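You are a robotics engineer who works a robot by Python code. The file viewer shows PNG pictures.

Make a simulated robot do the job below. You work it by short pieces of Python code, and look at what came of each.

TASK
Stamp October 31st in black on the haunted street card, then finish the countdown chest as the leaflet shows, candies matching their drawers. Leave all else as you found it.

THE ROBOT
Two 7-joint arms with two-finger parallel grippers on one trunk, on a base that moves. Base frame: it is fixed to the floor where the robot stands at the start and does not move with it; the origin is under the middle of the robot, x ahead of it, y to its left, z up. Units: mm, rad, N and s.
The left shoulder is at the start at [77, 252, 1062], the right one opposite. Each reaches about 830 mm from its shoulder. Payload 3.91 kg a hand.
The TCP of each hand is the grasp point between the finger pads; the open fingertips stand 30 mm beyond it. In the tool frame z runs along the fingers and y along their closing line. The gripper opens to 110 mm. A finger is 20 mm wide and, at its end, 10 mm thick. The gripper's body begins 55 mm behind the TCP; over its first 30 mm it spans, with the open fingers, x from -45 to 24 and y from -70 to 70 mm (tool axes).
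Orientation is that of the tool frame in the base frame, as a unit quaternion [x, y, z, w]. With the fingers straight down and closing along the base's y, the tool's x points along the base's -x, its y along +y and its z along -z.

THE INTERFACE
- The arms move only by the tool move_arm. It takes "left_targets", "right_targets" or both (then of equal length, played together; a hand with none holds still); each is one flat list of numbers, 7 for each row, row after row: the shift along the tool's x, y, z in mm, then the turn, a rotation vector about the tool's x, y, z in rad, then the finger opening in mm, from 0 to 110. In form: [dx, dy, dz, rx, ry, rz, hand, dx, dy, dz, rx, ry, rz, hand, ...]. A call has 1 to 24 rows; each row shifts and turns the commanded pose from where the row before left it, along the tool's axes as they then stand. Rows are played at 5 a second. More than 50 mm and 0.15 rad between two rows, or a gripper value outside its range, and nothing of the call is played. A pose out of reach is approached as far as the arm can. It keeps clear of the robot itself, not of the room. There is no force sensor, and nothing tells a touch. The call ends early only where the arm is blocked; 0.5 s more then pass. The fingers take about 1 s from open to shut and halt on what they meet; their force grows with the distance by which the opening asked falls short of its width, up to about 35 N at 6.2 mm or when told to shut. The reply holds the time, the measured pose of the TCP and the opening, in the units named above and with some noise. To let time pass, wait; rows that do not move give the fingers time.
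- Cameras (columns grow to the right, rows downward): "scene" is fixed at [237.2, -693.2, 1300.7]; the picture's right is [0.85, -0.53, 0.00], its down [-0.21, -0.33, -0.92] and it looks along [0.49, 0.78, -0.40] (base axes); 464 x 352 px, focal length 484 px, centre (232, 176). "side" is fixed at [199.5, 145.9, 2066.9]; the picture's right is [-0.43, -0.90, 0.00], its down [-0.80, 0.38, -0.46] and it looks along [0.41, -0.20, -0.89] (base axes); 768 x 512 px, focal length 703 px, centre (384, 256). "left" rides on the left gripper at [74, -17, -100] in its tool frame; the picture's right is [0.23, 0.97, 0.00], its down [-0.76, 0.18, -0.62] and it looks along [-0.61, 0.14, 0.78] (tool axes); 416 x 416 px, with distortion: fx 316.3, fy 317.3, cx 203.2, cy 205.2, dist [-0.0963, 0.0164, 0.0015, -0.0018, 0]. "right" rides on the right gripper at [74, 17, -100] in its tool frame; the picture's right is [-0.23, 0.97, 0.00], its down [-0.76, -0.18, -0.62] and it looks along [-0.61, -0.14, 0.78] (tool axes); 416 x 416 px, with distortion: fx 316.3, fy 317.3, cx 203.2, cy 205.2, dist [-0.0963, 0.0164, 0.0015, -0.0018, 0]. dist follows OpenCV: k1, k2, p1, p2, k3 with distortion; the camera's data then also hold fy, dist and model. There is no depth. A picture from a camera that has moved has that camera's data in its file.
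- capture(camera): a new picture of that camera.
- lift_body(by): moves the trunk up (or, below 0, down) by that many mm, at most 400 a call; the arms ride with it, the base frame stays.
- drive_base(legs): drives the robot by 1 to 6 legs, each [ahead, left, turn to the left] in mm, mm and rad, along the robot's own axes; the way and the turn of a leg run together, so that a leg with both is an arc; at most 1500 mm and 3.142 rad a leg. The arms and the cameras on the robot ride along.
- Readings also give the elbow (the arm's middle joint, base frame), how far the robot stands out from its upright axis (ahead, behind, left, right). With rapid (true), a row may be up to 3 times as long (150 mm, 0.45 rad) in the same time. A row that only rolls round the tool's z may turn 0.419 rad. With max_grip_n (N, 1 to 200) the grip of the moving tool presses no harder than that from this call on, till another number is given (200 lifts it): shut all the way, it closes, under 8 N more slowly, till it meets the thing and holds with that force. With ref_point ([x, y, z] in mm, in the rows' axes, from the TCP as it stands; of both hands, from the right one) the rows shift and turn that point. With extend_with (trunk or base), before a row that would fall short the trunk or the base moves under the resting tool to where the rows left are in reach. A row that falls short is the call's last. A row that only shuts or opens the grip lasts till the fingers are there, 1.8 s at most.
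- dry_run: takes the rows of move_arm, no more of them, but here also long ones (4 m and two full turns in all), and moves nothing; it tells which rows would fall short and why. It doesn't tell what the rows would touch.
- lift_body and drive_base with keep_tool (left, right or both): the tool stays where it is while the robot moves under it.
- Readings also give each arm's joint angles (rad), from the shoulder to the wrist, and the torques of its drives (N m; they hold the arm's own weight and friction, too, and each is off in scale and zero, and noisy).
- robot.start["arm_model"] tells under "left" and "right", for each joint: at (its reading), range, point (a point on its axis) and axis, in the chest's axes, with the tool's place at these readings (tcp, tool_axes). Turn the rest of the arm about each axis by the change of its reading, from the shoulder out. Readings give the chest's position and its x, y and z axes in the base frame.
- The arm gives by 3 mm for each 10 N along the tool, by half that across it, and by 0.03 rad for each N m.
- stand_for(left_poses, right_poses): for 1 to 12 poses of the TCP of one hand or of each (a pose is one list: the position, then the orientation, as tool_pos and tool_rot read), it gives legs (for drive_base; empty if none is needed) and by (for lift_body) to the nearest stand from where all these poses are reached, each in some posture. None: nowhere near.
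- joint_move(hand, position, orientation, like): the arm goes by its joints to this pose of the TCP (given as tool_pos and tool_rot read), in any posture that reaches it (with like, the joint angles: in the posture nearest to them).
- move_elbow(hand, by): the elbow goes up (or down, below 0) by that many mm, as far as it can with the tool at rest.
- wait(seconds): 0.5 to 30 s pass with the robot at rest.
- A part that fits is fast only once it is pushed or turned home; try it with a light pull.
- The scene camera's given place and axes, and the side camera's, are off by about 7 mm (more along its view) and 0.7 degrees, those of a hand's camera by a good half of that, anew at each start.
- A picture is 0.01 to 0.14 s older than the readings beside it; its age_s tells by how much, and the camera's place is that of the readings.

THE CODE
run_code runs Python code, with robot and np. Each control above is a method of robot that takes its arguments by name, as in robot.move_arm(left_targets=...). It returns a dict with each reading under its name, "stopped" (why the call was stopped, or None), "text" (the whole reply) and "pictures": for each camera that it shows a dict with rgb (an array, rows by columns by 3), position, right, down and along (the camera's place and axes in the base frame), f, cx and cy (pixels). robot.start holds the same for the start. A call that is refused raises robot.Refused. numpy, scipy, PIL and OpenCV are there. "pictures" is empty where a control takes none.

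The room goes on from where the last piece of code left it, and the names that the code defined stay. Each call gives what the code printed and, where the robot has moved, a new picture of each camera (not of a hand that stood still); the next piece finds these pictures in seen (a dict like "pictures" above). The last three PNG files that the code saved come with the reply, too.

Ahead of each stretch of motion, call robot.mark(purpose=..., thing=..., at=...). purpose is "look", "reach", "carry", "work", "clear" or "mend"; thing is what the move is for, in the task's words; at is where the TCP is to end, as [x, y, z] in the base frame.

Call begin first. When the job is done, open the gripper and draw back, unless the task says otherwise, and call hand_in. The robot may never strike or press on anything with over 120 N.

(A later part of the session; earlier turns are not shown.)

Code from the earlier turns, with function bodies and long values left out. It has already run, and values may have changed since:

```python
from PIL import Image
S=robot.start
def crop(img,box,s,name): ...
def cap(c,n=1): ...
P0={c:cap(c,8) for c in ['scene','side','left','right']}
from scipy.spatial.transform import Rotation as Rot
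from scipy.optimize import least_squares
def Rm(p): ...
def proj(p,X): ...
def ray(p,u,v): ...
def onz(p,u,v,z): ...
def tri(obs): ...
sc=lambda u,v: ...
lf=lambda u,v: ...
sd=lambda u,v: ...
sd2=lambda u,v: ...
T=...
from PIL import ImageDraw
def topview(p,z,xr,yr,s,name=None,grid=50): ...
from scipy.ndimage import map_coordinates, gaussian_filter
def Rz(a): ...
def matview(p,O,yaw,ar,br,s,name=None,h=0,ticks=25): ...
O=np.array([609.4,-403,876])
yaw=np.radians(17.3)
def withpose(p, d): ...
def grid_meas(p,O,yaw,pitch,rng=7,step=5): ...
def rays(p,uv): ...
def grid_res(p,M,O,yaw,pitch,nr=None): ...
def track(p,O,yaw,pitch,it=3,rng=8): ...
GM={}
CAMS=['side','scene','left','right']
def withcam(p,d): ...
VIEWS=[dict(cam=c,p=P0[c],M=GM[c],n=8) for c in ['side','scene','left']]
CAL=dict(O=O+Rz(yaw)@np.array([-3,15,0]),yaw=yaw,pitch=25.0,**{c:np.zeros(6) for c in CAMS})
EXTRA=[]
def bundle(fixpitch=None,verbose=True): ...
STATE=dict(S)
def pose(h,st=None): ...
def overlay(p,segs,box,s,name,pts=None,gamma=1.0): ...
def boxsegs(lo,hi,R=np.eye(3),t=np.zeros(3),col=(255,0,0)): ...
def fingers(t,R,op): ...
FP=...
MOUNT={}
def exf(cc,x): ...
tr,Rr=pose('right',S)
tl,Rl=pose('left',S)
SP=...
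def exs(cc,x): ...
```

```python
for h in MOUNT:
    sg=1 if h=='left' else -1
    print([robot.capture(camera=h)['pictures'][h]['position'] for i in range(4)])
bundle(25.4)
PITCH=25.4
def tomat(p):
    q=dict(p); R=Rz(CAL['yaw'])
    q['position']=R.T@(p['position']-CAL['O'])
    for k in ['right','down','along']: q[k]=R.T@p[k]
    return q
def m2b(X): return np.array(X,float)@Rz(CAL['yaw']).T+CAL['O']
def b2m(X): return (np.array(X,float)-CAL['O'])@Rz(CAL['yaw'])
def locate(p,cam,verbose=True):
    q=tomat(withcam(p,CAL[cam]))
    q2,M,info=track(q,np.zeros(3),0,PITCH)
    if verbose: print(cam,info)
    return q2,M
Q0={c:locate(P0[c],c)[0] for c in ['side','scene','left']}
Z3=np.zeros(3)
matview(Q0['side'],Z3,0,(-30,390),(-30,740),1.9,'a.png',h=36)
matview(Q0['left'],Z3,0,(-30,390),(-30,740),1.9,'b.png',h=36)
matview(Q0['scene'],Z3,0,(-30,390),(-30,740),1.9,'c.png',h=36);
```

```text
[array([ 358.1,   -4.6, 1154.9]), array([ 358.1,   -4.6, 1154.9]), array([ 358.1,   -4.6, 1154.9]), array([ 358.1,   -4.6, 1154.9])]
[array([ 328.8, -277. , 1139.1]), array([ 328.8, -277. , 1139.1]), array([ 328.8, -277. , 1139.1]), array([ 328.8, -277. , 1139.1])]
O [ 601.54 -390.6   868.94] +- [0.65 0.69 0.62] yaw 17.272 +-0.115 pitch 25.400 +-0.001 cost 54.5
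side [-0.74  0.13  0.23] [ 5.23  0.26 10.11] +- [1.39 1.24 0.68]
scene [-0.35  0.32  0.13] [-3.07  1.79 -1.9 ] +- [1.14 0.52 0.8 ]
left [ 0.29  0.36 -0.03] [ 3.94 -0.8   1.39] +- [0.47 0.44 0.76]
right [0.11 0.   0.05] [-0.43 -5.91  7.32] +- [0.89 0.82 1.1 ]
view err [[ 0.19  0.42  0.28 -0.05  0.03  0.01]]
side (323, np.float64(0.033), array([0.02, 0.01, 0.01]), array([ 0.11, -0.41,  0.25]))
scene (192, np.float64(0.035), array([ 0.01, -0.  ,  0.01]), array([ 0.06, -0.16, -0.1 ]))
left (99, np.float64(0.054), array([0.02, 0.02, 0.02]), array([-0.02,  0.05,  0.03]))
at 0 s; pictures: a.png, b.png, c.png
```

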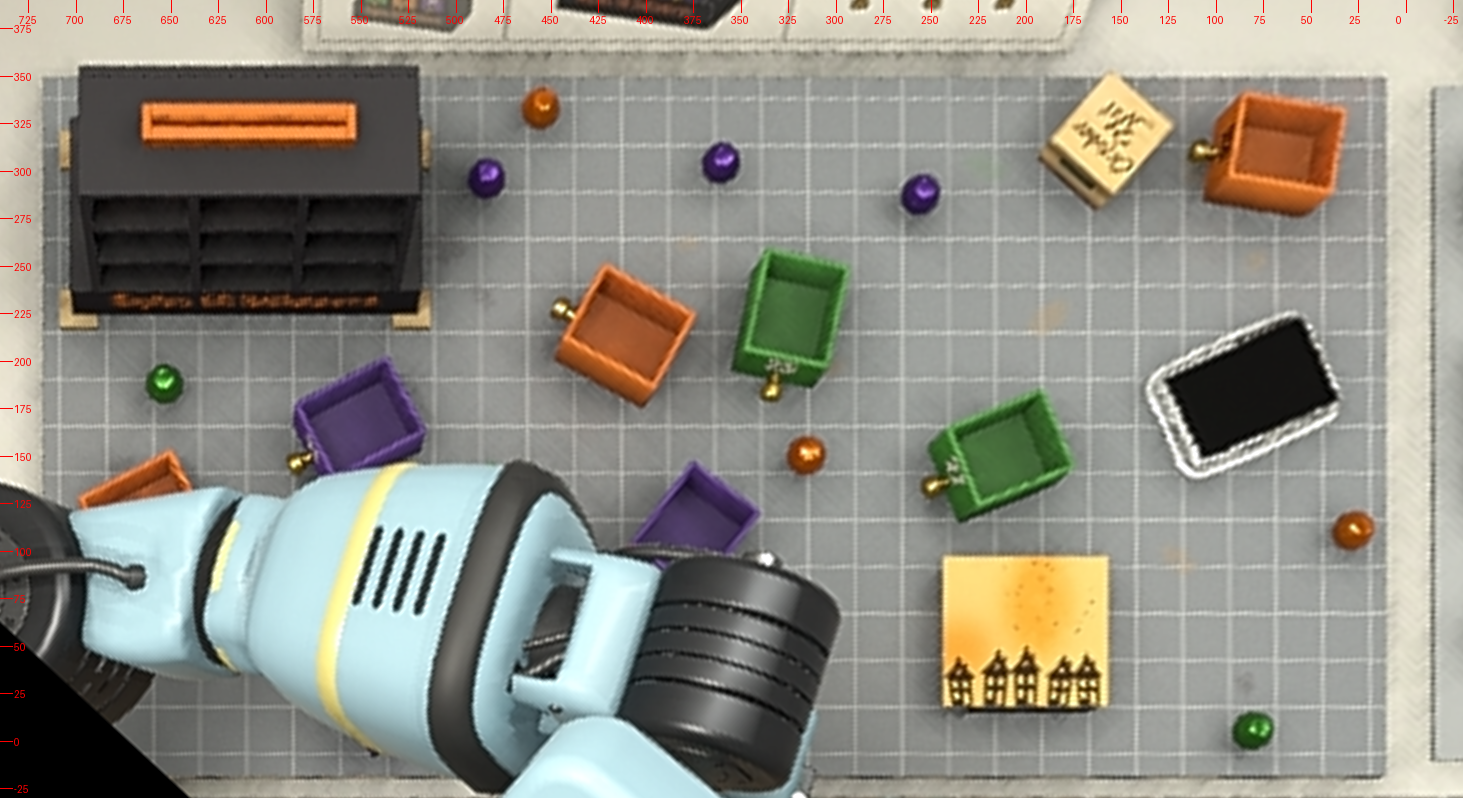

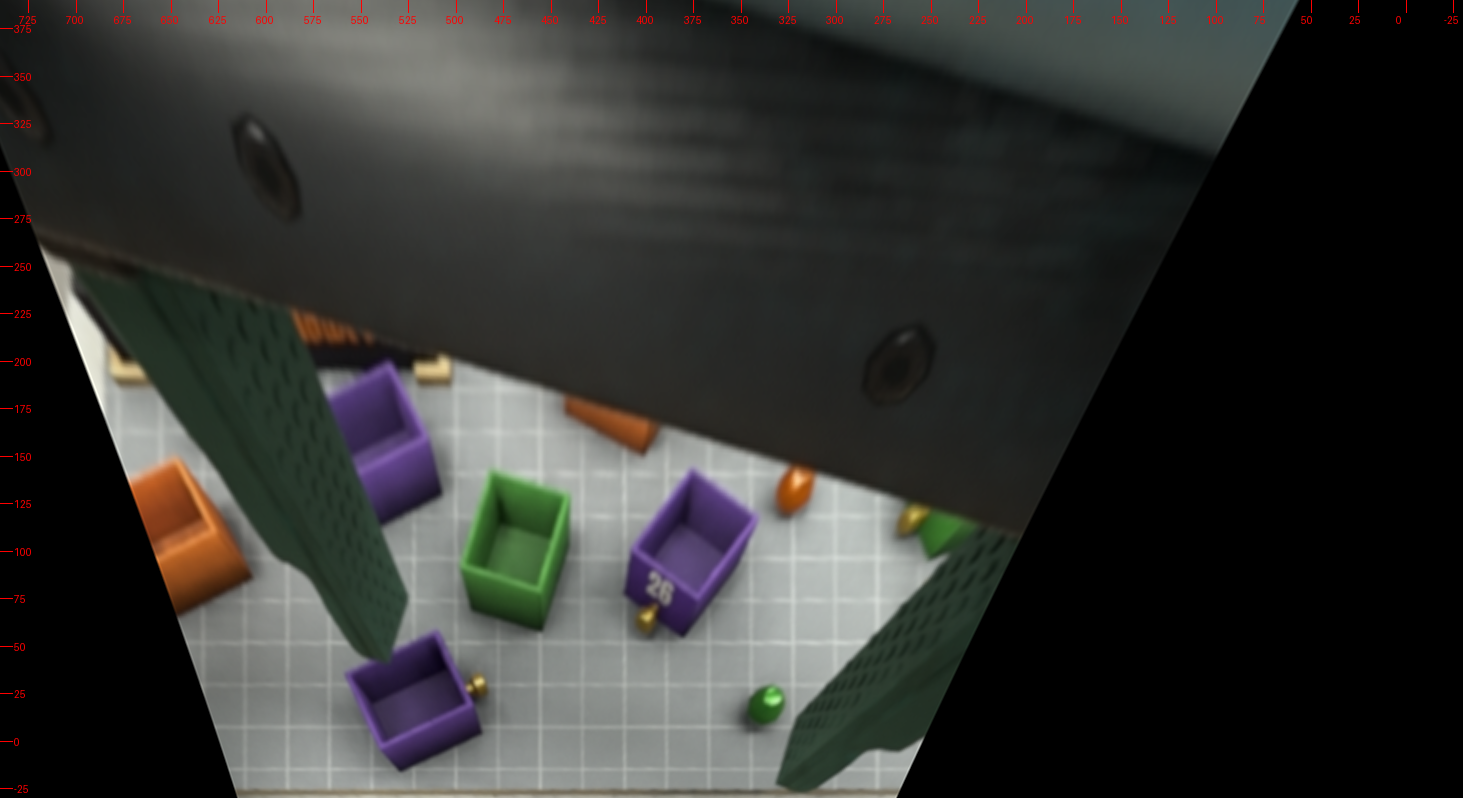

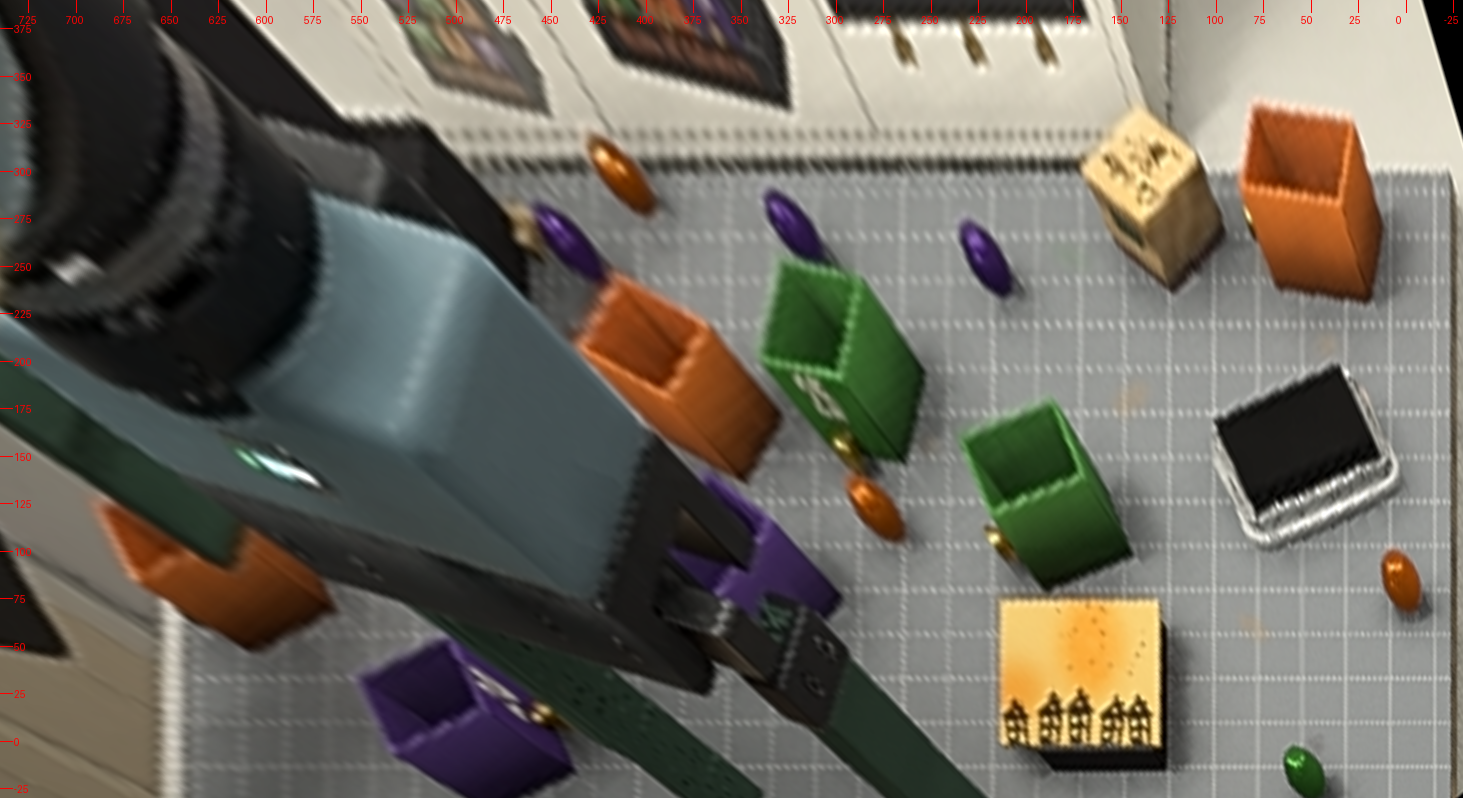

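```python
from scipy.spatial import ConvexHull
import itertools
def colmask(rgb,col):
    rgb=np.asarray(rgb,float); r,g,b=rgb[...,0],rgb[...,1],rgb[...,2]; m=rgb.max(-1)+8
    if col=='g': return ((g-r)/m>0.2)&((g-b)/m>0.28)
    if col=='p': return ((b-g)/m>0.28)&((r-g)/m>0.05)
    if col=='o': return ((r-g)/m>0.27)&((r-b)/m>0.45)
def samp(img,uv):
    return np.stack([map_coordinates(img[...,k],[uv[...,1]-0.5,uv[...,0]-0.5],order=1,mode='nearest') for k in range(3)],-1)
def chroma(rgb,col):
    r,g,b=rgb[...,0],rgb[...,1],rgb[...,2]
    return {'g':g-(r+b)/2,'p':(b+0.5*r)/1.5-g,'o':r-b}[col]
def edge_pts(p,A,B,rng,col=None,inside=None,n=None,minG=4,pol=None,gam=1.0,trim=0.1):
    if 'flt' not in p: p['flt']=p['rgb'].astype(float)
    img=p['flt']; H,W=img.shape[:2]
    c=(np.array([A,B])-p['position'])@Rm(p).T
    if c[:,2].min()<20 or (np.abs(c[:,:2])/c[:,2:]).max()>1.1: return []
    e=proj(p,[A,B]); ln=np.linalg.norm(e[1]-e[0])
    if ln<4: return []
    n=n or int(np.clip(ln/2.5,3,14)); ts=np.linspace(trim,1-trim,n); X=A+ts[:,None]*(B-A)
    uv=proj(p,X); d=proj(p,X+0.01*(B-A))-uv; d/=np.linalg.norm(d,axis=1)[:,None]; nn=np.c_[-d[:,1],d[:,0]]
    if inside is not None: nn*=np.sign(((uv-inside)*nn).sum(1))[:,None]
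    o=np.arange(-rng-3,rng+3.01,0.25); out=[]
    for k in range(n):
        if uv[k].min()<rng+2 or uv[k,0]>W-rng-2 or uv[k,1]>H-rng-2: continue
        v=np.mean([samp(img,uv[k]+o[:,None]*nn[k]+s*d[k]) for s in(-0.7,0,0.7)],0)
        if gam!=1: v=255*(v/255)**gam
        v=gaussian_filter(v,(2,0),mode='nearest'); dv=np.gradient(v,0.25,axis=0)
        G=np.linalg.norm(dv,axis=1) if pol is None else dv.mean(1)*pol*1.7
        best=None
        for t in range(12,len(o)-12):
            if G[t]>=G[t-1] and G[t]>G[t+1] and G[t]>minG:
                if col and not(colmask(v[t-8],col) and not colmask(v[t+12],col) and v[t+12].max()>60 and np.ptp(v[t+12])<0.2*v[t+12].max()): continue
                if best is None or G[t]>G[best]: best=t
        if best is None: continue
        t=best; dd=0.5*(G[t-1]-G[t+1])/(G[t-1]-2*G[t]+G[t+1]); out.append(uv[k]+(o[t]+0.25*dd)*nn[k])
    return out
def line_res(p,A,B,nr):
    n=Rm(p)@np.cross(A-p['position'],B-A); return nr@n/np.linalg.norm(n[:2])*p['f']
def boxcorn(x,dims):
    L,W,H=dims
    C=np.array(list(itertools.product((-L/2,L/2),(-W/2,W/2),(0,H)))); return C@Rz(x[2]).T+[x[0],x[1],0]
def sil_meas(p,C,col,rng):
    c=(C-p['position'])@Rm(p).T
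    if c[:,2].min()<20: return []
    uv=c[:,:2]/c[:,2:]; hv=ConvexHull(uv).vertices; ms=[]
    if np.abs(uv).max()>1.1: return []
    for i,j in zip(hv,np.roll(hv,1)):
        e=edge_pts(p,C[i],C[j],rng,col,inside=proj(p,C.mean(0))[0])
        if e: ms.append((p,i,j,rays(p,np.array(e))))
    return ms
# drawer: centre a,b and heading of its inward direction (from knob to back)
def px(u,v): return np.array([390-v/1.9,740-u/1.9])
DR={'oF':('o',*px(1289,139),-100),'g27':('g',*px(1009,449),-65),'g25':('g',*px(798,304),-14),'oM':('o',*px(628,328),-122),'p31':('p',*px(360,411),-62),
'p26':('p',*px(695,530),-37),'g29':('g',*px(516,530),164),'p24':('p',*px(407,686),116),'oL':('o',*px(145,505),-62)}
DC={k:v[0] for k,v in DR.items()}; DX={k:np.array([v[1],v[2],np.radians(v[3])]) for k,v in DR.items()}
DIM=np.array([54,44,34.]); keys=list(DX)
for rng in (5,3,1.5):
    MS={k:sum([sil_meas(Q0[c],boxcorn(DX[k],DIM),DC[k],rng) for c in Q0],[]) for k in keys}
    def f(x):
        r=[]
        for n,k in enumerate(keys):
            C=boxcorn(x[3+3*n:6+3*n],x[:3]); r+=[line_res(p,C[i],C[j],nr) for p,i,j,nr in MS[k]]
        return np.concatenate(r)
    s=least_squares(f,np.r_[DIM,np.concatenate([DX[k] for k in keys])],loss='cauchy',f_scale=0.4); DIM=s.x[:3]
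    for n,k in enumerate(keys): DX[k]=s.x[3+3*n:6+3*n]
    print(DIM,np.median(np.abs(s.fun)),len(s.fun))
for k in keys: print(k,DX[k][:2],np.degrees(DX[k][2]).round(1),sum(len(m[3]) for m in MS[k]))
def dsegs(k): return boxsegs((-DIM[0]/2,-DIM[1]/2,0),(DIM[0]/2,DIM[1]/2,DIM[2]),Rz(DX[k][2]),np.r_[DX[k][:2],0],(255,255,0))
al=sum([dsegs(k) for k in keys],[])
overlay(Q0['left'],al,(90,90,416,300),4.4,'a.png'); overlay(Q0['side'],al,(180,140,450,470),4,'b.png'); overlay(Q0['scene'],al,(80,150,450,260),4,'c.png');
```

```text
[55.12 43.8  30.35] 0.25484905859070095 777
[55.2  43.95 30.25] 0.2719387100900643 764
[55.18 43.86 30.29] 0.24433479719112236 753
oF [316.83  60.11] -99.4 85
g27 [155.48 205.98] -68.7 86
g25 [229.85 320.09] -12.0 75
oM [219.53 408.1 ] -118.6 97
p31 [171.47 550.07] -62.6 64
p26 [113.   372.36] -37.1 106
g29 [114.51 468.59] 162.7 69
p24 [ 29.55 526.39] 115.5 92
oL [121.86 663.95] -63.1 79
at 0 s; pictures: a.png, b.png, c.png
```

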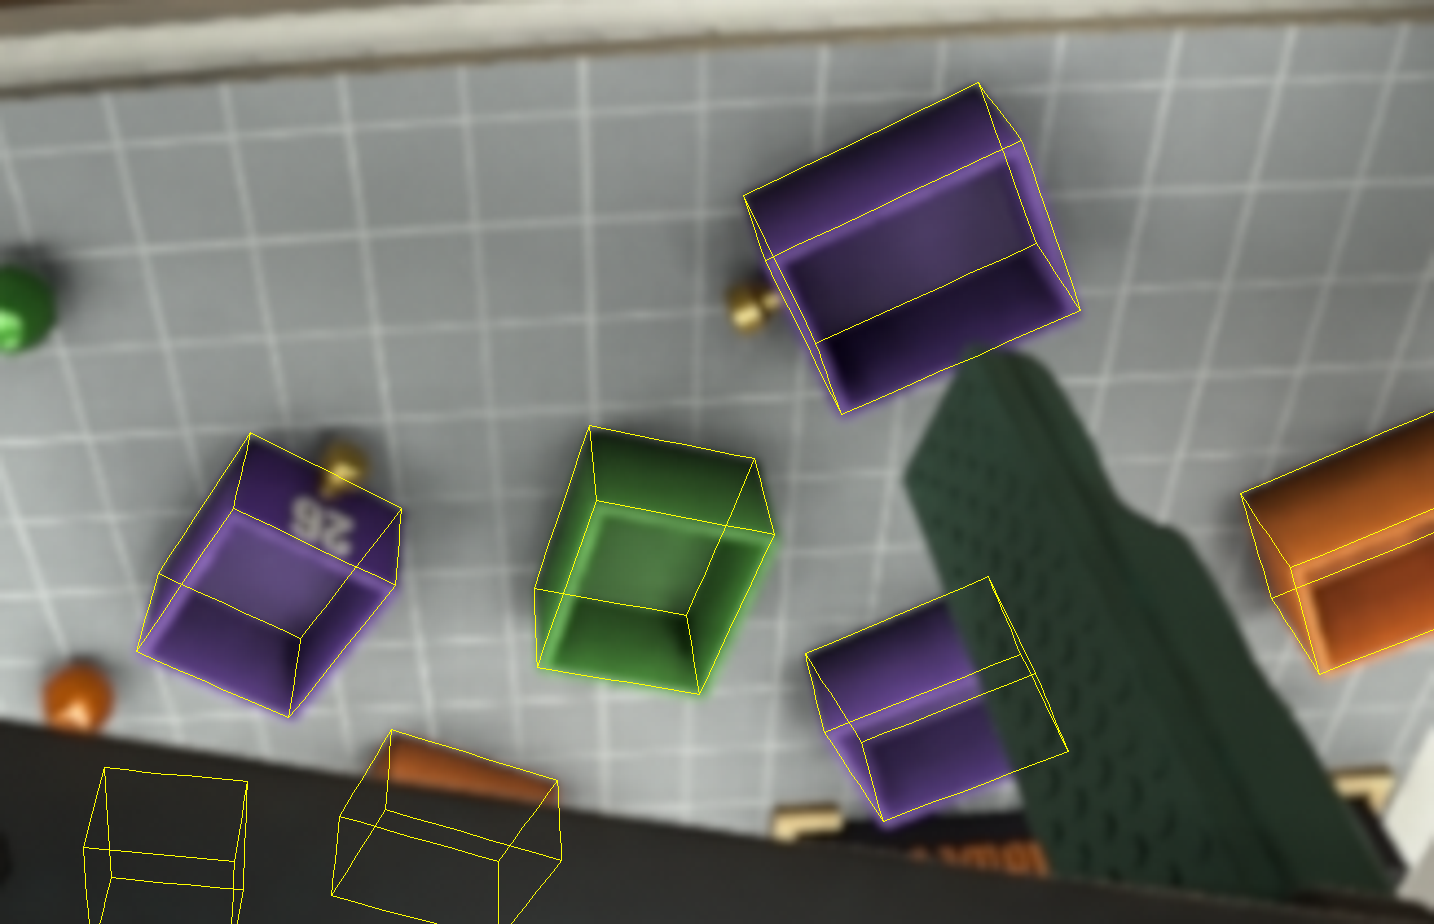

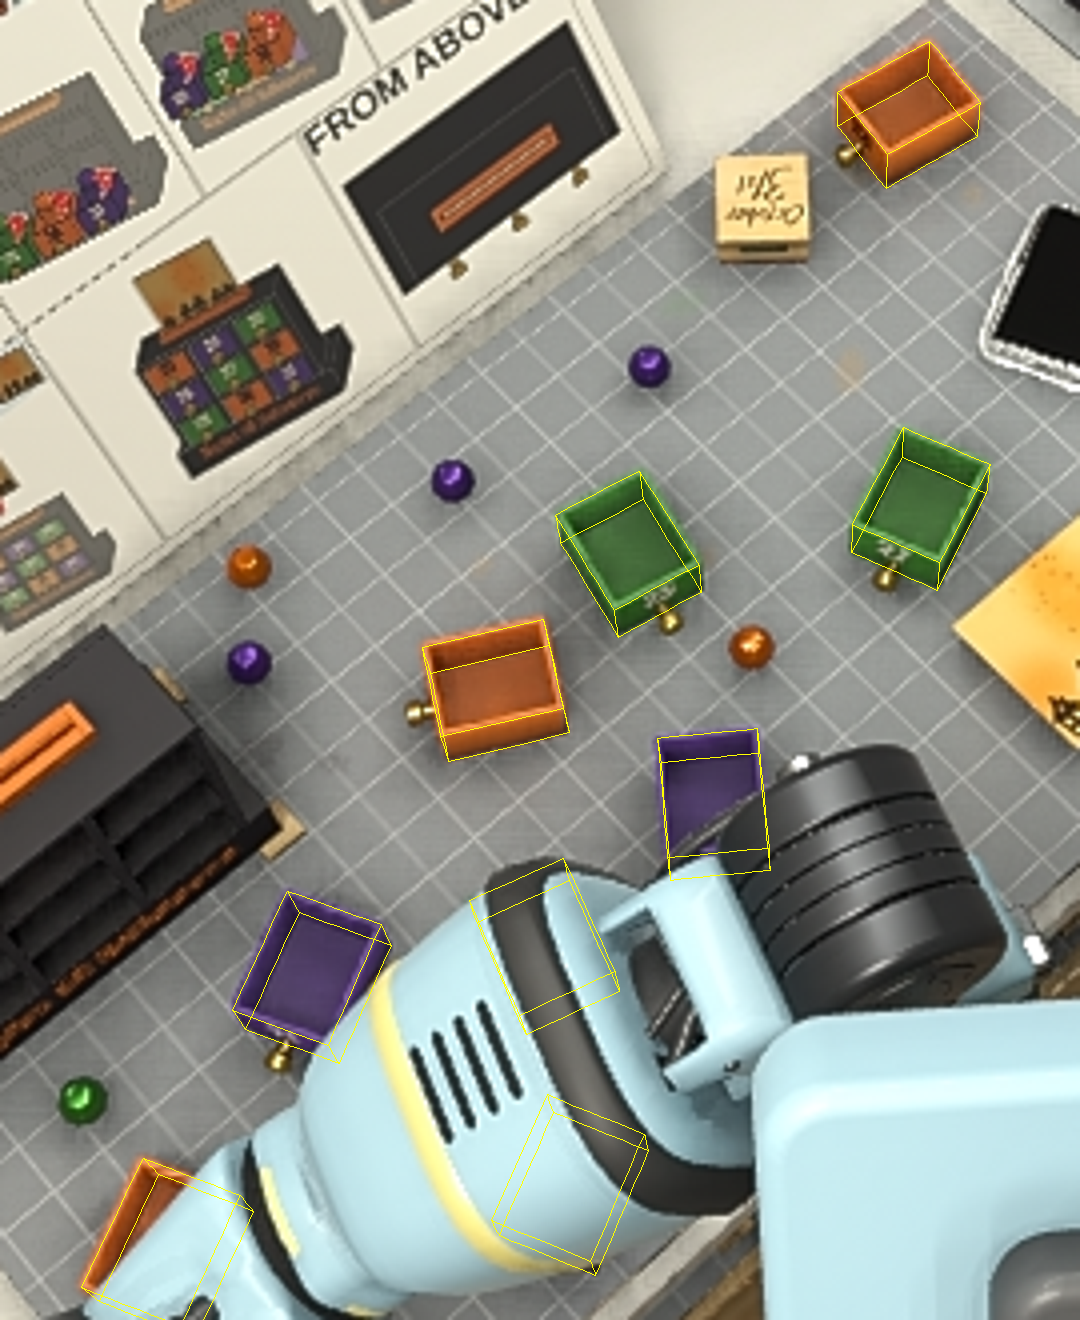

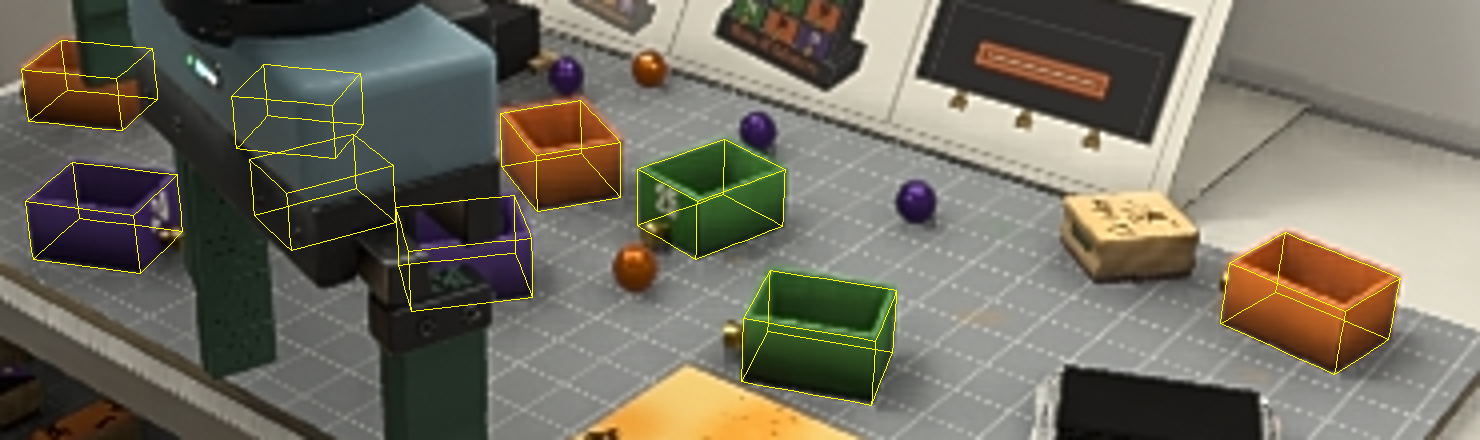

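```python
def sheet(items,name):
    ims=[overlay(p,sg,box,s,None,gamma=g) for p,sg,box,s,g in items]
    W=sum(i.width for i in ims); H=max(i.height for i in ims); I=Image.new('RGB',(W,H)); x=0
    for i in ims: I.paste(i,(x,0)); x+=i.width
    I.save(name)
sheet([(Q0['side'],[],(350,165,400,215),14,1),(Q0['scene'],[],(338,185,388,235),14,1)],'a.png')
sheet([(Q0['side'],[],(415,180,480,245),11,1),(Q0['scene'],[],(335,225,405,290),11,1)],'b.png')
sheet([(Q0['side'],[],(412,260,492,335),9,1),(Q0['scene'],[],(215,230,303,300),9,0.8)],'c.png')
```

```text
at 0 s; pictures: a.png, b.png, c.png
```

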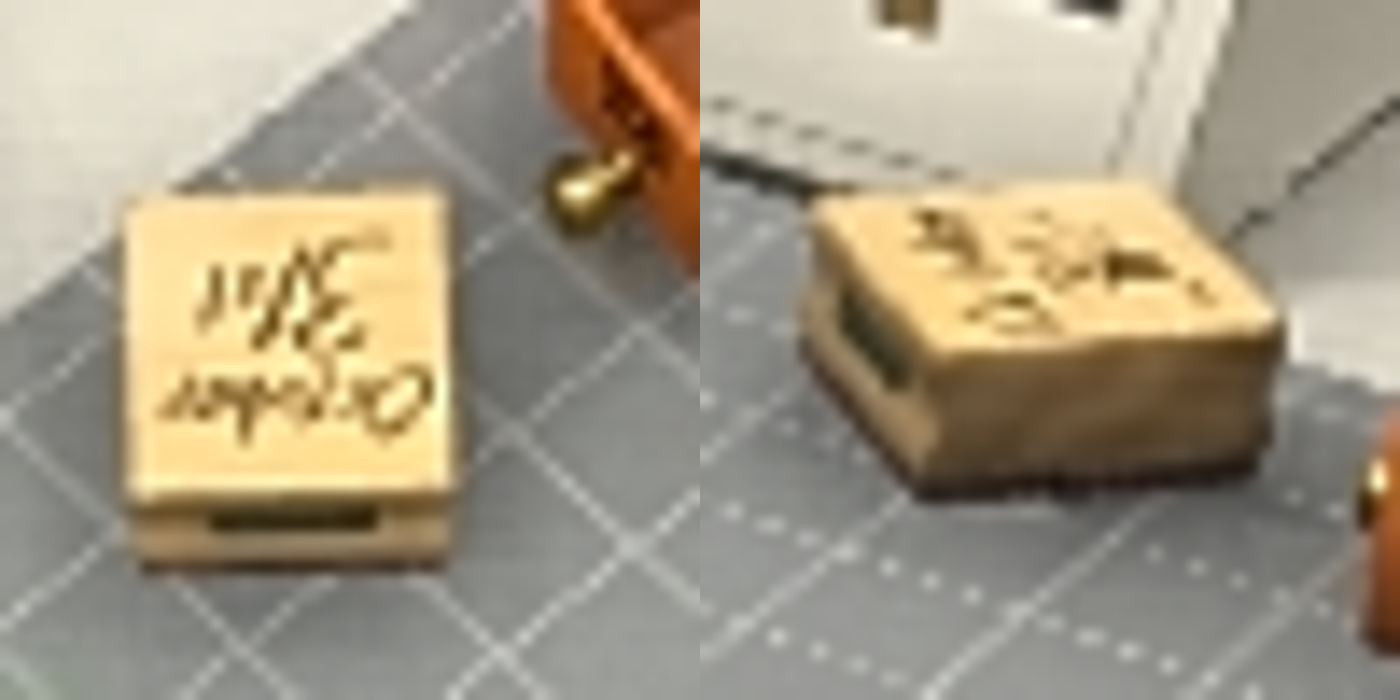

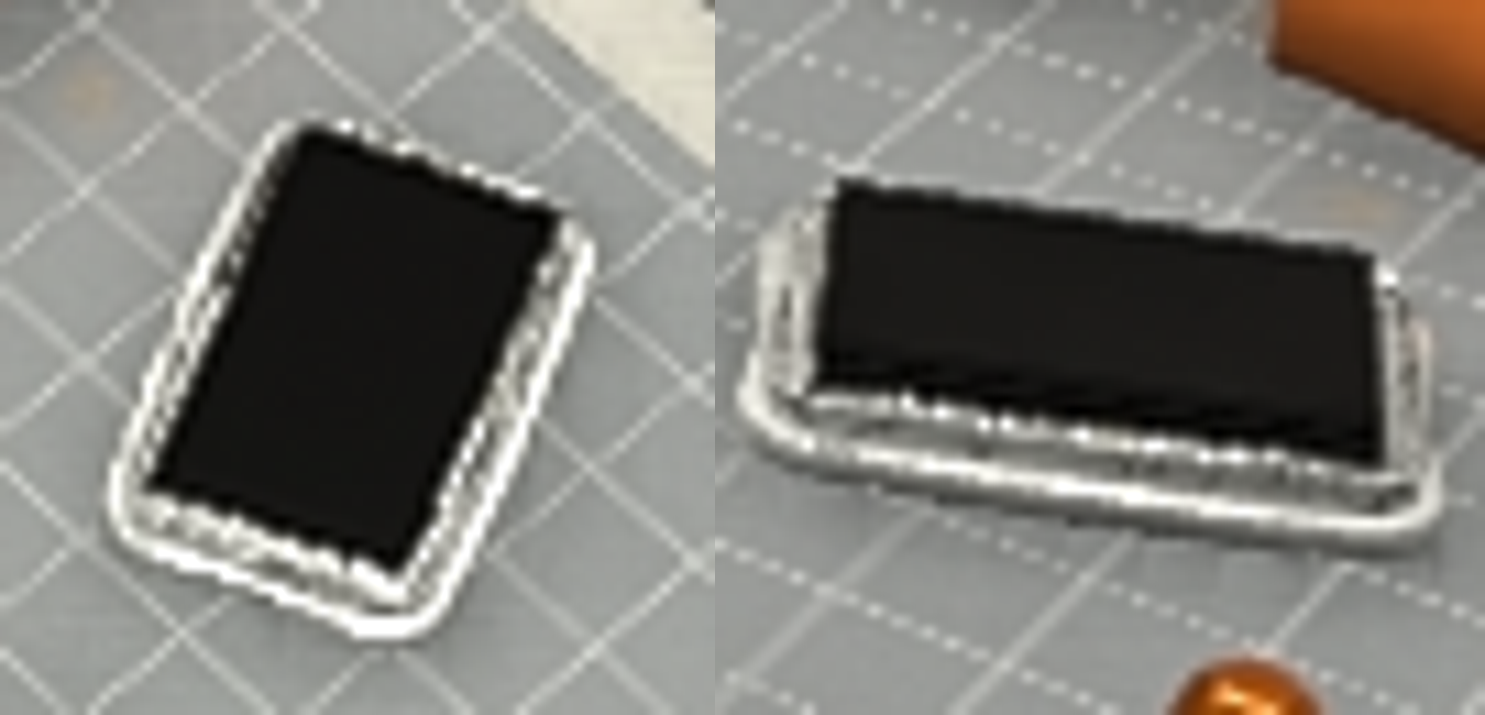

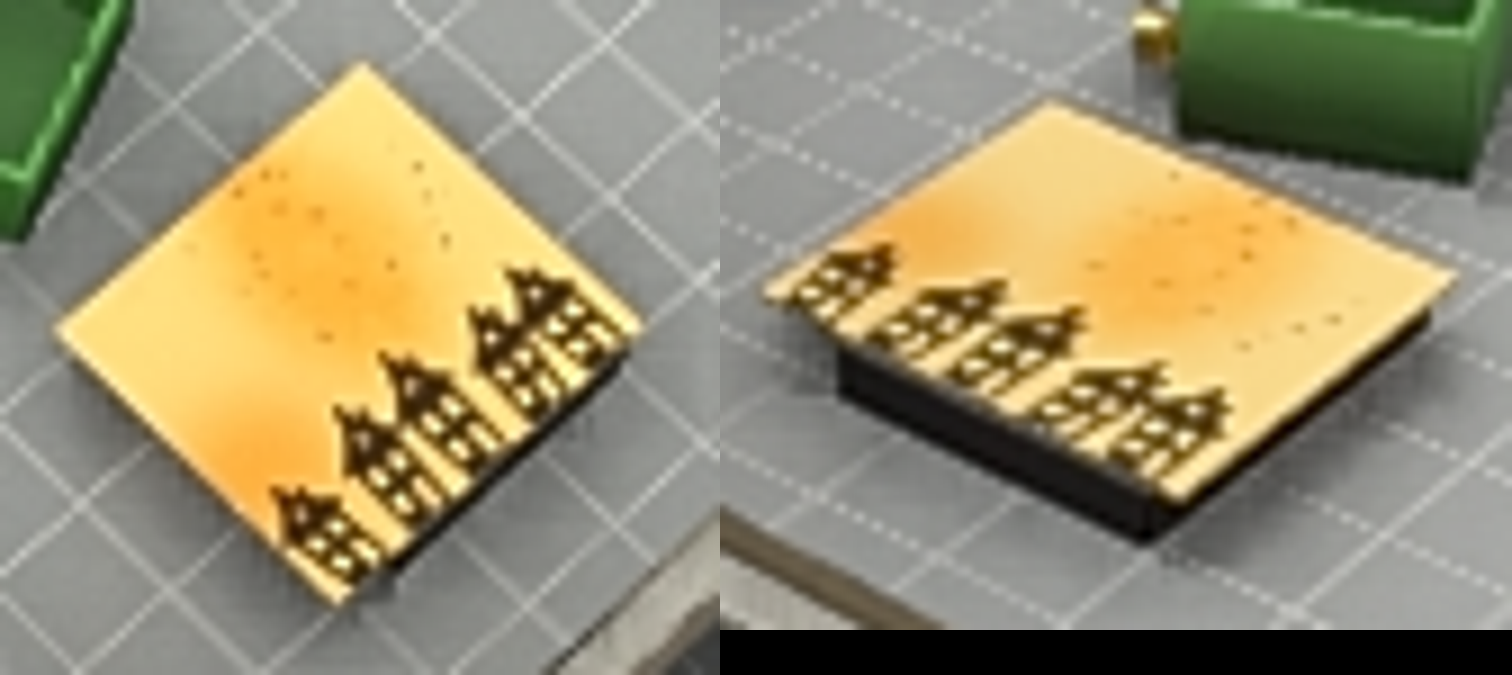

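```python
SD,SC,LF=Q0['side'],Q0['scene'],Q0['left']
def T2(n,a,b): X,r=tri([(SD,*a),(SC,*b)]); print(n,X,r); return X
A=lambda u,v:(350+u/14,165+v/14); B=lambda u,v:(338+(u-700)/14,185+v/14)
st=np.array([T2('st',A(*a),B(*b)) for a,b in [((124,197),(1143,178)),((448,192),(1285,322)),((457,497),(938,352)),((128,500),(805,205))]])
print(st.mean(0),[ (np.linalg.norm(st[i]-st[i-1]).round(1),np.degrees(np.arctan2(*(st[i]-st[i-1])[1::-1])).round(1)) for i in range(4)])
A=lambda u,v:(415+u/11,180+v/11); B=lambda u,v:(335+(u-715)/11,225+v/11)
pd=np.array([T2('pad',A(*a),B(*b)) for a,b in [((303,122),(1374,253)),((562,212),(1388,435)),((402,560),(815,355)),((146,475),(838,178))]])
print(pd.mean(0),[ (np.linalg.norm(pd[i]-pd[i-1]).round(1),np.degrees(np.arctan2(*(pd[i]-pd[i-1])[1::-1])).round(1)) for i in range(4)])
A=lambda u,v:(412+u/9,260+v/9); B=lambda u,v:(215+(u-720)/9,230+v/9)
cd=np.array([T2('card',A(*a),B(*b)) for a,b in [((51,331),(1048,98)),((362,58),(1463,274)),((648,328),(1183,503)),((339,608),(755,294))]])
print(cd.mean(0),[ (np.linalg.norm(cd[i]-cd[i-1]).round(1),np.degrees(np.arctan2(*(cd[i]-cd[i-1])[1::-1])).round(1)) for i in range(4)])
print('riser',[onz(SC,*B(*b),0) for b in [(838,393),(1145,546),(1432,322)]],[onz(SD,*A(*b),0) for b in [(390,577),(629,358)]])
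CAND={}
for k,v in T.items():
    if k[1]=='_':
        X,r=tri([({id(P0['scene']):SC,id(P0['side']):SD,id(P0['left']):LF}[id(p)],u,w) for p,u,w in v if p is not P0['right']]); print(k,X,r); CAND[k]=X
CAND['g_l']=onz(SD,110+817/9,285+1171/9,9.5); CAND['g_m']=onz(LF,324/3.5,60+351/3.5,9.5); print(CAND['g_l'],CAND['g_m'])
A=lambda u,v:(110+u/9,285+v/9)
print('chest foot',onz(SD,*A(482,1200),0),onz(SD,*A(1263,558),0), 'cam',SD['position'])
af=onz(SD,*A(482,1200),0)[0]
def ona(p,u,v,a):
    d=ray(p,u,v); return p['position']+d*(a-p['position'][0])/d[0]
for n,uv in dict(plTL=(440,1158),plTR=(1228,518),topL=(303,942),topR=(1082,333),bodyBR=(1185,553),bodyBL=(485,1118)).items(): print(n,ona(SD,*A(*uv),af))
print('base in mat',b2m([0,0,869]))
```

```text
st [358.73 150.84  24.18] [[-0.0, 0.2], [0.2, -0.1]]
st [328.33 117.17  25.32] [[-0.0, 0.0], [0.0, -0.0]]
st [292.23 148.73  24.29] [[0.0, -0.5], [-0.5, 0.2]]
st [322.34 182.71  23.49] [[0.0, -0.0], [-0.0, 0.0]]
[325.41 149.86  24.32] [(np.float64(48.4), np.float64(-41.2)), (np.float64(45.4), np.float64(-132.1)), (np.float64(48.0), np.float64(138.8)), (np.float64(45.4), np.float64(48.5))]
pad [231.09  46.01  16.18] [[-0.0, 0.1], [0.1, -0.1]]
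pad [186.88  25.57  16.48] [[-0.0, 0.0], [0.0, -0.0]]
pad [156.86  95.82  15.09] [[-0.0, 0.3], [0.3, -0.2]]
pad [199.48 115.9   15.72] [[0.0, -0.2], [-0.3, 0.1]]
[193.58  70.83  15.87] [(np.float64(76.7), np.float64(-65.7)), (np.float64(48.7), np.float64(-155.2)), (np.float64(76.4), np.float64(113.1)), (np.float64(47.1), np.float64(25.2))]
card [103.58 236.71  13.86] [[0.0, 0.0], [0.0, -0.0]]
card [103.97 147.24  13.88] [[0.0, 0.0], [0.0, -0.0]]
card [ 22.81 147.02  12.31] [[-0.0, -0.2], [-0.2, 0.1]]
card [ 22.26 236.16  13.37] [[0.0, 0.1], [0.1, -0.0]]
[ 63.15 191.78  13.36] [(np.float64(81.3), np.float64(0.4)), (np.float64(89.5), np.float64(-89.7)), (np.float64(81.2), np.float64(-179.8)), (np.float64(89.1), np.float64(90.4))]
riser [array([ 23.9 , 219.21,   0.  ]), array([ 23.79, 154.52,   0.  ]), array([106.1 , 154.13,   0.  ])] [array([ 22.86, 219.5 ,   0.  ]), array([ 23.21, 149.89,   0.  ])]
g_r [10.72 68.31 10.52] [[0.2, -0.1], [0.0, 0.1]]
o_r [118.2   14.29  10.39] [[0.0, -0.0], [-0.0, 0.0]]
o_mid [158.22 308.79  10.74] [[0.1, 0.3], [0.2, 0.3], [0.2, 0.8]]
p_r [298.81 247.37  11.12] [[0.1, -0.1], [-0.0, 0.2]]
p_m [315.9  354.63  11.47] [[-0.0, 0.0], [-0.0, -0.0]]
o_l [345.3  451.29  10.71] [[0.1, -0.1], [0.0, 0.2]]
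p_l [307.21 480.48  11.58] [[0.1, -0.1], [0.0, 0.2]]
[197.34 653.78   9.5 ] [ 33.14 325.1    9.5 ]
chest foot [239.14 703.54   0.  ] [239.66 517.35   0.  ] cam [-224.79  624.43 1189.1 ]
plTL [239.14 702.75  29.92]
plTR [239.14 519.96  29.5 ]
topL [239.14 690.89 144.98]
topR [239.14 527.79 141.55]
bodyBR [239.14 530.39  29.49]
bodyBL [239.14 692.32  31.23]
base in mat [-458.44  551.59    0.06]
at 0 s; pictures: none, as the robot has not moved
```

```python
AM=S['arm_model']
def Rtool(head,tilt=0):
    # mat frame; head: heading of the tool's -x (deg); tilt: fingers lean toward that heading (deg)
    t=np.radians(tilt); z=np.array([np.sin(t),0,-np.cos(t)]); y=np.array([0,1.,0]); x=np.cross(y,z)
    return Rz(np.radians(head))@np.c_[x,y,z]
def mpose(X,R):
    return list(m2b(X))+list(Rot.from_matrix(Rz(CAL['yaw'])@R).as_quat())
def ask(l=None,r=None):
    kw={}
    if l: kw['left_poses']=[mpose(*x) for x in l]
    if r: kw['right_poses']=[mpose(*x) for x in r]
    try:
        o=robot.stand_for(**kw); print(o['text'])
    except robot.Refused as e: print('ref',e)
stampP=[((325,150,38),Rtool(138.5)),((194,71,54),Rtool(24)),((80,190,52),Rtool(0))]
ask(r=stampP)
ask(r=[((325,150,38),Rtool(-41.5)),((194,71,54),Rtool(-156)),((80,190,52),Rtool(180))])
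ask(l=[((225,611,70),Rtool(0,30)),((225,560,150),Rtool(0,30))])
ask(l=[((322,92,35),Rtool(-99,30))])
ask(l=[((322,92,35),Rtool(-99,30)),((225,611,70),Rtool(0,30))])
ask(l=[((145,459,35),Rtool(162.7,30)),((225,663,70),Rtool(0,30))])
ask(l=[((600,611,70),Rtool(0,0))])
ask(r=[((600,150,70),Rtool(0,0))])
```

```text
legs: [[150.0, -75.0, 0.0], [0.0, 0.0, 0.524]]
by: 0.0
legs: [[150.0, -75.0, 0.0], [0.0, 0.0, 0.524]]
by: 0.0
legs: []
by: 0.0
legs: [[225.0, -300.0, 0.0], [0.0, 0.0, -0.262]]
by: 0.0
legs: [[225.0, -300.0, 0.0], [0.0, 0.0, -0.262]]
by: 0.0
legs: [[150.0, -75.0, 0.0]]
by: 0.0
legs: [[375.0, 675.0, 0.0], [0.0, 0.0, -1.047]]
by: 0.0
legs: None
by: None
at 0 s; pictures: scene, side
```

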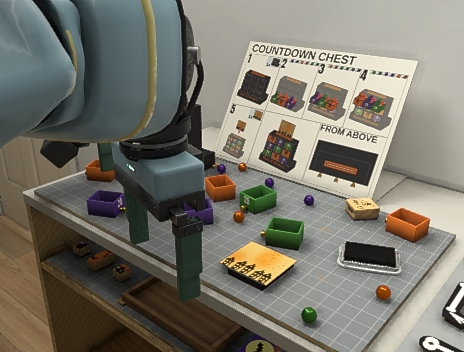

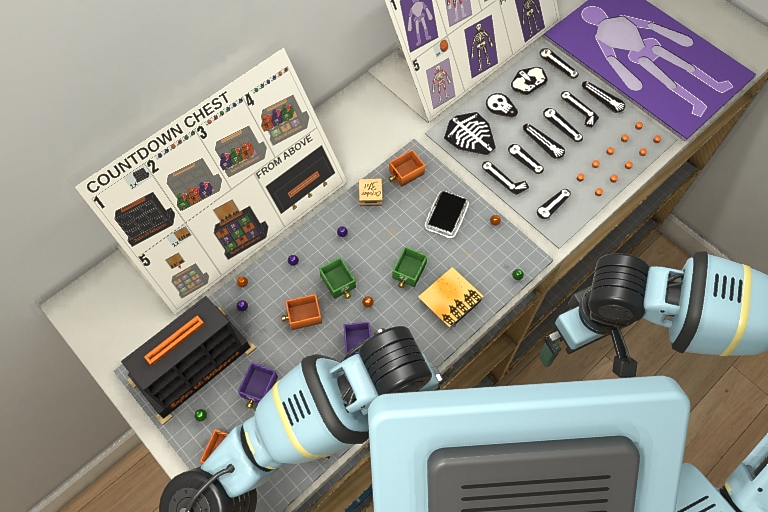

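```python
def rotm(ax,t):
    K=np.array([[0,-ax[2],ax[1]],[ax[2],0,-ax[0]],[-ax[1],ax[0],0]]); return np.eye(3)+np.sin(t)*K+(1-np.cos(t))*K@K
KM={h:dict(at=np.array(m['at']),rg=np.array(m['range']),pt=np.array(m['point']),ax=np.array([np.array(a)/np.linalg.norm(a) for a in m['axis']]),tcp=np.array(m['tcp']),R=np.array(m['tool_axes']).T) for h,m in AM.items()}
def fk(h,q):
    m=KM[h]; R=np.eye(3); t=np.zeros(3); P=[];Ax=[]
    for i in range(7):
        P.append(R@m['pt'][i]+t); Ax.append(R@m['ax'][i])
        Ri=rotm(m['ax'][i],q[i]-m['at'][i]); t=t+R@(m['pt'][i]-Ri@m['pt'][i]); R=R@Ri
    return R@m['tcp']+t,R@m['R'],np.array(P),np.array(Ax)
def chestT(st):
    return np.array(st['chest position']),np.array(st['chest axes']).T
ct,cR=chestT(S)
for h in KM:
    X,R,P,Ax=fk(h,S[h+'_joint angles']); print(cR@X+ct,(cR@R).round(2).tolist(),'\n',P@cR.T+ct)
def ik(h,X,R,q0,it=60,null=0.15):
    m=KM[h]; q=np.array(q0,float); lo,hi=m['rg'].T; mid=(lo+hi)/2; hw=(hi-lo)/2
    for k in range(it):
        x,r,P,Ax=fk(h,q); E=R@r.T
        w=Rot.from_matrix(E).as_rotvec()
        e=np.r_[(X-x)/300,w]; J=np.vstack([np.cross(Ax,x-P).T/300,Ax.T])
        Ji=J.T@np.linalg.inv(J@J.T+1e-3*np.eye(6)); dq=Ji@e
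        if k<it-8:
            g=-((q-mid)/hw)**7/hw; dq+=null*(np.eye(7)-np.linalg.pinv(J)@J)@g
        n=np.abs(dq).max(); q=np.clip(q+dq*min(1,0.4/max(n,1e-9)),lo,hi)
    x,r,P,Ax=fk(h,q)
    err=np.linalg.norm(X-x)+300*np.linalg.norm(Rot.from_matrix(R@r.T).as_rotvec())
    return q,err,np.minimum(q-lo,hi-q),P
def standT(a,b,hd):
    R=Rz(np.radians(hd)); return R@np.array([59.7,0,1072.2-869])+[a,b,0],R@cR
SEEDS=[[1.2,0.6,-0.8,1.5,0.8,-1.4,0.3],[2.2,0.2,-1.1,1.7,1.7,-2.0,1.5],[0.2,2.0,-0.66,2.0,-2.2,-1.4,-0.8],[1.5,1.2,-1,1.3,0,1,0],[1.5,0.8,-1,1.3,-1.5,1.5,-1.5]]
import time
def best(h,X,R,stand):
    t,C=standT(*stand); out=(-1,None,None)
    for s in SEEDS:
        s=np.array(s)*([1,1,-1,1,-1,1,-1] if h=='right' else 1)
        q,err,mg,P=ik(h,C.T@(np.array(X)-t),C.T@R,s,it=40)
        el=C@P[3]+t
        if err<3 and el[2]>110 and mg.min()>out[0]: out=(mg.min(),q,el)
    return out
t0=time.time(); print(best('left',(225,611,70),Rtool(0,30),(-340,400,0)),time.time()-t0)
for h in KM:
    P=KM[h]['pt']; print(np.linalg.norm(P[3]-P[1]),np.linalg.norm(P[5]-P[3]),np.linalg.norm(KM[h]['tcp']-P[5]))
```

```text
[ 431.73   14.15 1053.29] [[-1.0, 0.0, -0.0], [0.0, 1.0, -0.0], [0.0, -0.0, -1.0]] 
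 [[  76.81  182.6  1061.53]
 [  76.81  252.6  1061.53]
 [ 174.29  271.87 1071.28]
 [ 405.7   290.12 1107.53]
 [ 434.17  203.15 1154.18]
 [ 431.99   14.21 1243.2 ]
 [ 431.93   14.22 1188.24]]
[ 402.57 -293.65 1038.61] [[-1.0, 0.0, 0.0], [0.0, 1.0, 0.0], [-0.0, 0.0, -1.0]] 
 [[  76.81 -181.4  1061.53]
 [  76.81 -251.4  1061.53]
 [  98.83 -330.42 1118.55]
 [ 177.56 -503.38 1256.45]
 [ 262.89 -446.27 1259.33]
 [ 402.56 -293.91 1228.63]
 [ 402.61 -293.83 1173.61]]
(np.float64(0.4623971659997419), array([ 2.03,  0.82, -1.31,  2.  , -2.04,  1.54, -2.02]), array([-16.18, 876.2 , 174.84])) 0.053238868713378906
334.19494310955696 308.58381357420546 189.91034726944187
334.120846401418 308.66289054565664 190.0169729261047
at 0 s; pictures: none, as the robot has not moved
```

```python
TILT=30; GX=-4; GZ=35
def dgrasp(k,tilt=None):
    x=DX[k]; X=np.r_[x[:2],0]+Rz(x[2])@[-27.5+GX,0,GZ]
    return X,Rtool(np.degrees(x[2]),TILT if tilt is None else tilt)
tasks={k:dgrasp(k) for k in DX}
tasks.update(cBL=((262,663,70),Rtool(0,30)),cBR=((262,559,70),Rtool(0,30)),cTL=((262,663,146),Rtool(0,30)),cTR=((262,559,146),Rtool(0,30)),
 card=((63,192,38),Rtool(0,0)),slot=((240,611,195),Rtool(0,90)),stamp=((325,150,38),Rtool(138.5)),stamp2=((325,150,38),Rtool(-41.5)),stamp3=((325,150,38),Rtool(48.5)))
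for k in ['g_r','o_r','p_r','p_m','o_l','p_l','g_l']: tasks[k]=((*CAND[k][:2],33),Rtool(0,0))
for stand in [(-340,400,0),(-340,330,0),(-340,330,-20),(-340,400,-15)]:
    print(stand)
    for h in ['left','right']:
        print(' ',h,' '.join('%s:%.2f'%(k,best(h,*v,stand)[0]) for k,v in tasks.items()))
```

```text
(-340, 400, 0)
  left oF:-1.00 g27:0.40 g25:0.49 oM:0.68 p31:0.44 p26:0.31 g29:0.22 p24:0.24 oL:0.34 cBL:0.53 cBR:0.48 cTL:0.48 cTR:0.40 card:0.02 slot:0.21 stamp:-1.00 stamp2:-1.00 stamp3:-1.00 g_r:-1.00 o_r:-1.00 p_r:-1.00 p_m:-1.00 o_l:0.23 p_l:0.45 g_l:0.44
  right oF:0.04 g27:0.19 g25:0.21 oM:-1.00 p31:-1.00 p26:0.25 g29:0.17 p24:-1.00 oL:-1.00 cBL:-1.00 cBR:0.09 cTL:-1.00 cTR:0.06 card:0.22 slot:-1.00 stamp:0.02 stamp2:0.25 stamp3:0.00 g_r:0.11 o_r:0.50 p_r:0.24 p_m:0.28 o_l:-1.00 p_l:-1.00 g_l:-1.00
(-340, 330, 0)
  left oF:-1.00 g27:0.60 g25:0.50 oM:0.62 p31:0.47 p26:0.17 g29:0.21 p24:0.22 oL:0.45 cBL:0.62 cBR:0.51 cTL:0.57 cTR:0.45 card:0.24 slot:0.21 stamp:-1.00 stamp2:-1.00 stamp3:-1.00 g_r:-1.00 o_r:-1.00 p_r:-1.00 p_m:0.36 o_l:0.47 p_l:0.50 g_l:0.46
  right oF:0.01 g27:0.21 g25:0.23 oM:-1.00 p31:-1.00 p26:0.24 g29:0.16 p24:-1.00 oL:-1.00 cBL:-1.00 cBR:-1.00 cTL:-1.00 cTR:-1.00 card:0.19 slot:-1.00 stamp:-1.00 stamp2:0.24 stamp3:-1.00 g_r:0.07 o_r:0.37 p_r:0.26 p_m:0.05 o_l:-1.00 p_l:-1.00 g_l:-1.00
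(-340, 330, -20)
  left oF:0.41 g27:0.38 g25:0.32 oM:0.60 p31:0.22 p26:-1.00 g29:0.17 p24:0.14 oL:0.30 cBL:0.42 cBR:0.34 cTL:0.48 cTR:0.33 card:0.39 slot:-1.00 stamp:0.26 stamp2:0.26 stamp3:0.26 g_r:0.28 o_r:0.11 p_r:0.32 p_m:0.31 o_l:0.32 p_l:0.28 g_l:0.51
  right oF:-1.00 g27:0.20 g25:0.14 oM:-1.00 p31:-1.00 p26:-1.00 g29:-1.00 p24:-1.00 oL:-1.00 cBL:-1.00 cBR:-1.00 cTL:-1.00 cTR:-1.00 card:0.26 slot:-1.00 stamp:-1.00 stamp2:-1.00 stamp3:-1.00 g_r:0.11 o_r:-1.00 p_r:-1.00 p_m:-1.00 o_l:-1.00 p_l:-1.00 g_l:-1.00
(-340, 400, -15)
  left oF:-1.00 g27:0.65 g25:0.41 oM:0.71 p31:0.21 p26:0.07 g29:0.24 p24:0.21 oL:0.18 cBL:0.42 cBR:0.41 cTL:0.36 cTR:0.31 card:0.36 slot:-1.00 stamp:-1.00 stamp2:-1.00 stamp3:-1.00 g_r:-1.00 o_r:-1.00 p_r:0.32 p_m:0.34 o_l:0.38 p_l:0.34 g_l:0.27
  right oF:-1.00 g27:0.21 g25:0.31 oM:-1.00 p31:-1.00 p26:0.21 g29:-1.00 p24:-1.00 oL:-1.00 cBL:-1.00 cBR:-1.00 cTL:-1.00 cTR:-1.00 card:0.20 slot:-1.00 stamp:-1.00 stamp2:-1.00 stamp3:-1.00 g_r:0.25 o_r:0.15 p_r:0.13 p_m:-1.00 o_l:-1.00 p_l:-1.00 g_l:-1.00
at 0 s; pictures: none, as the robot has not moved
```

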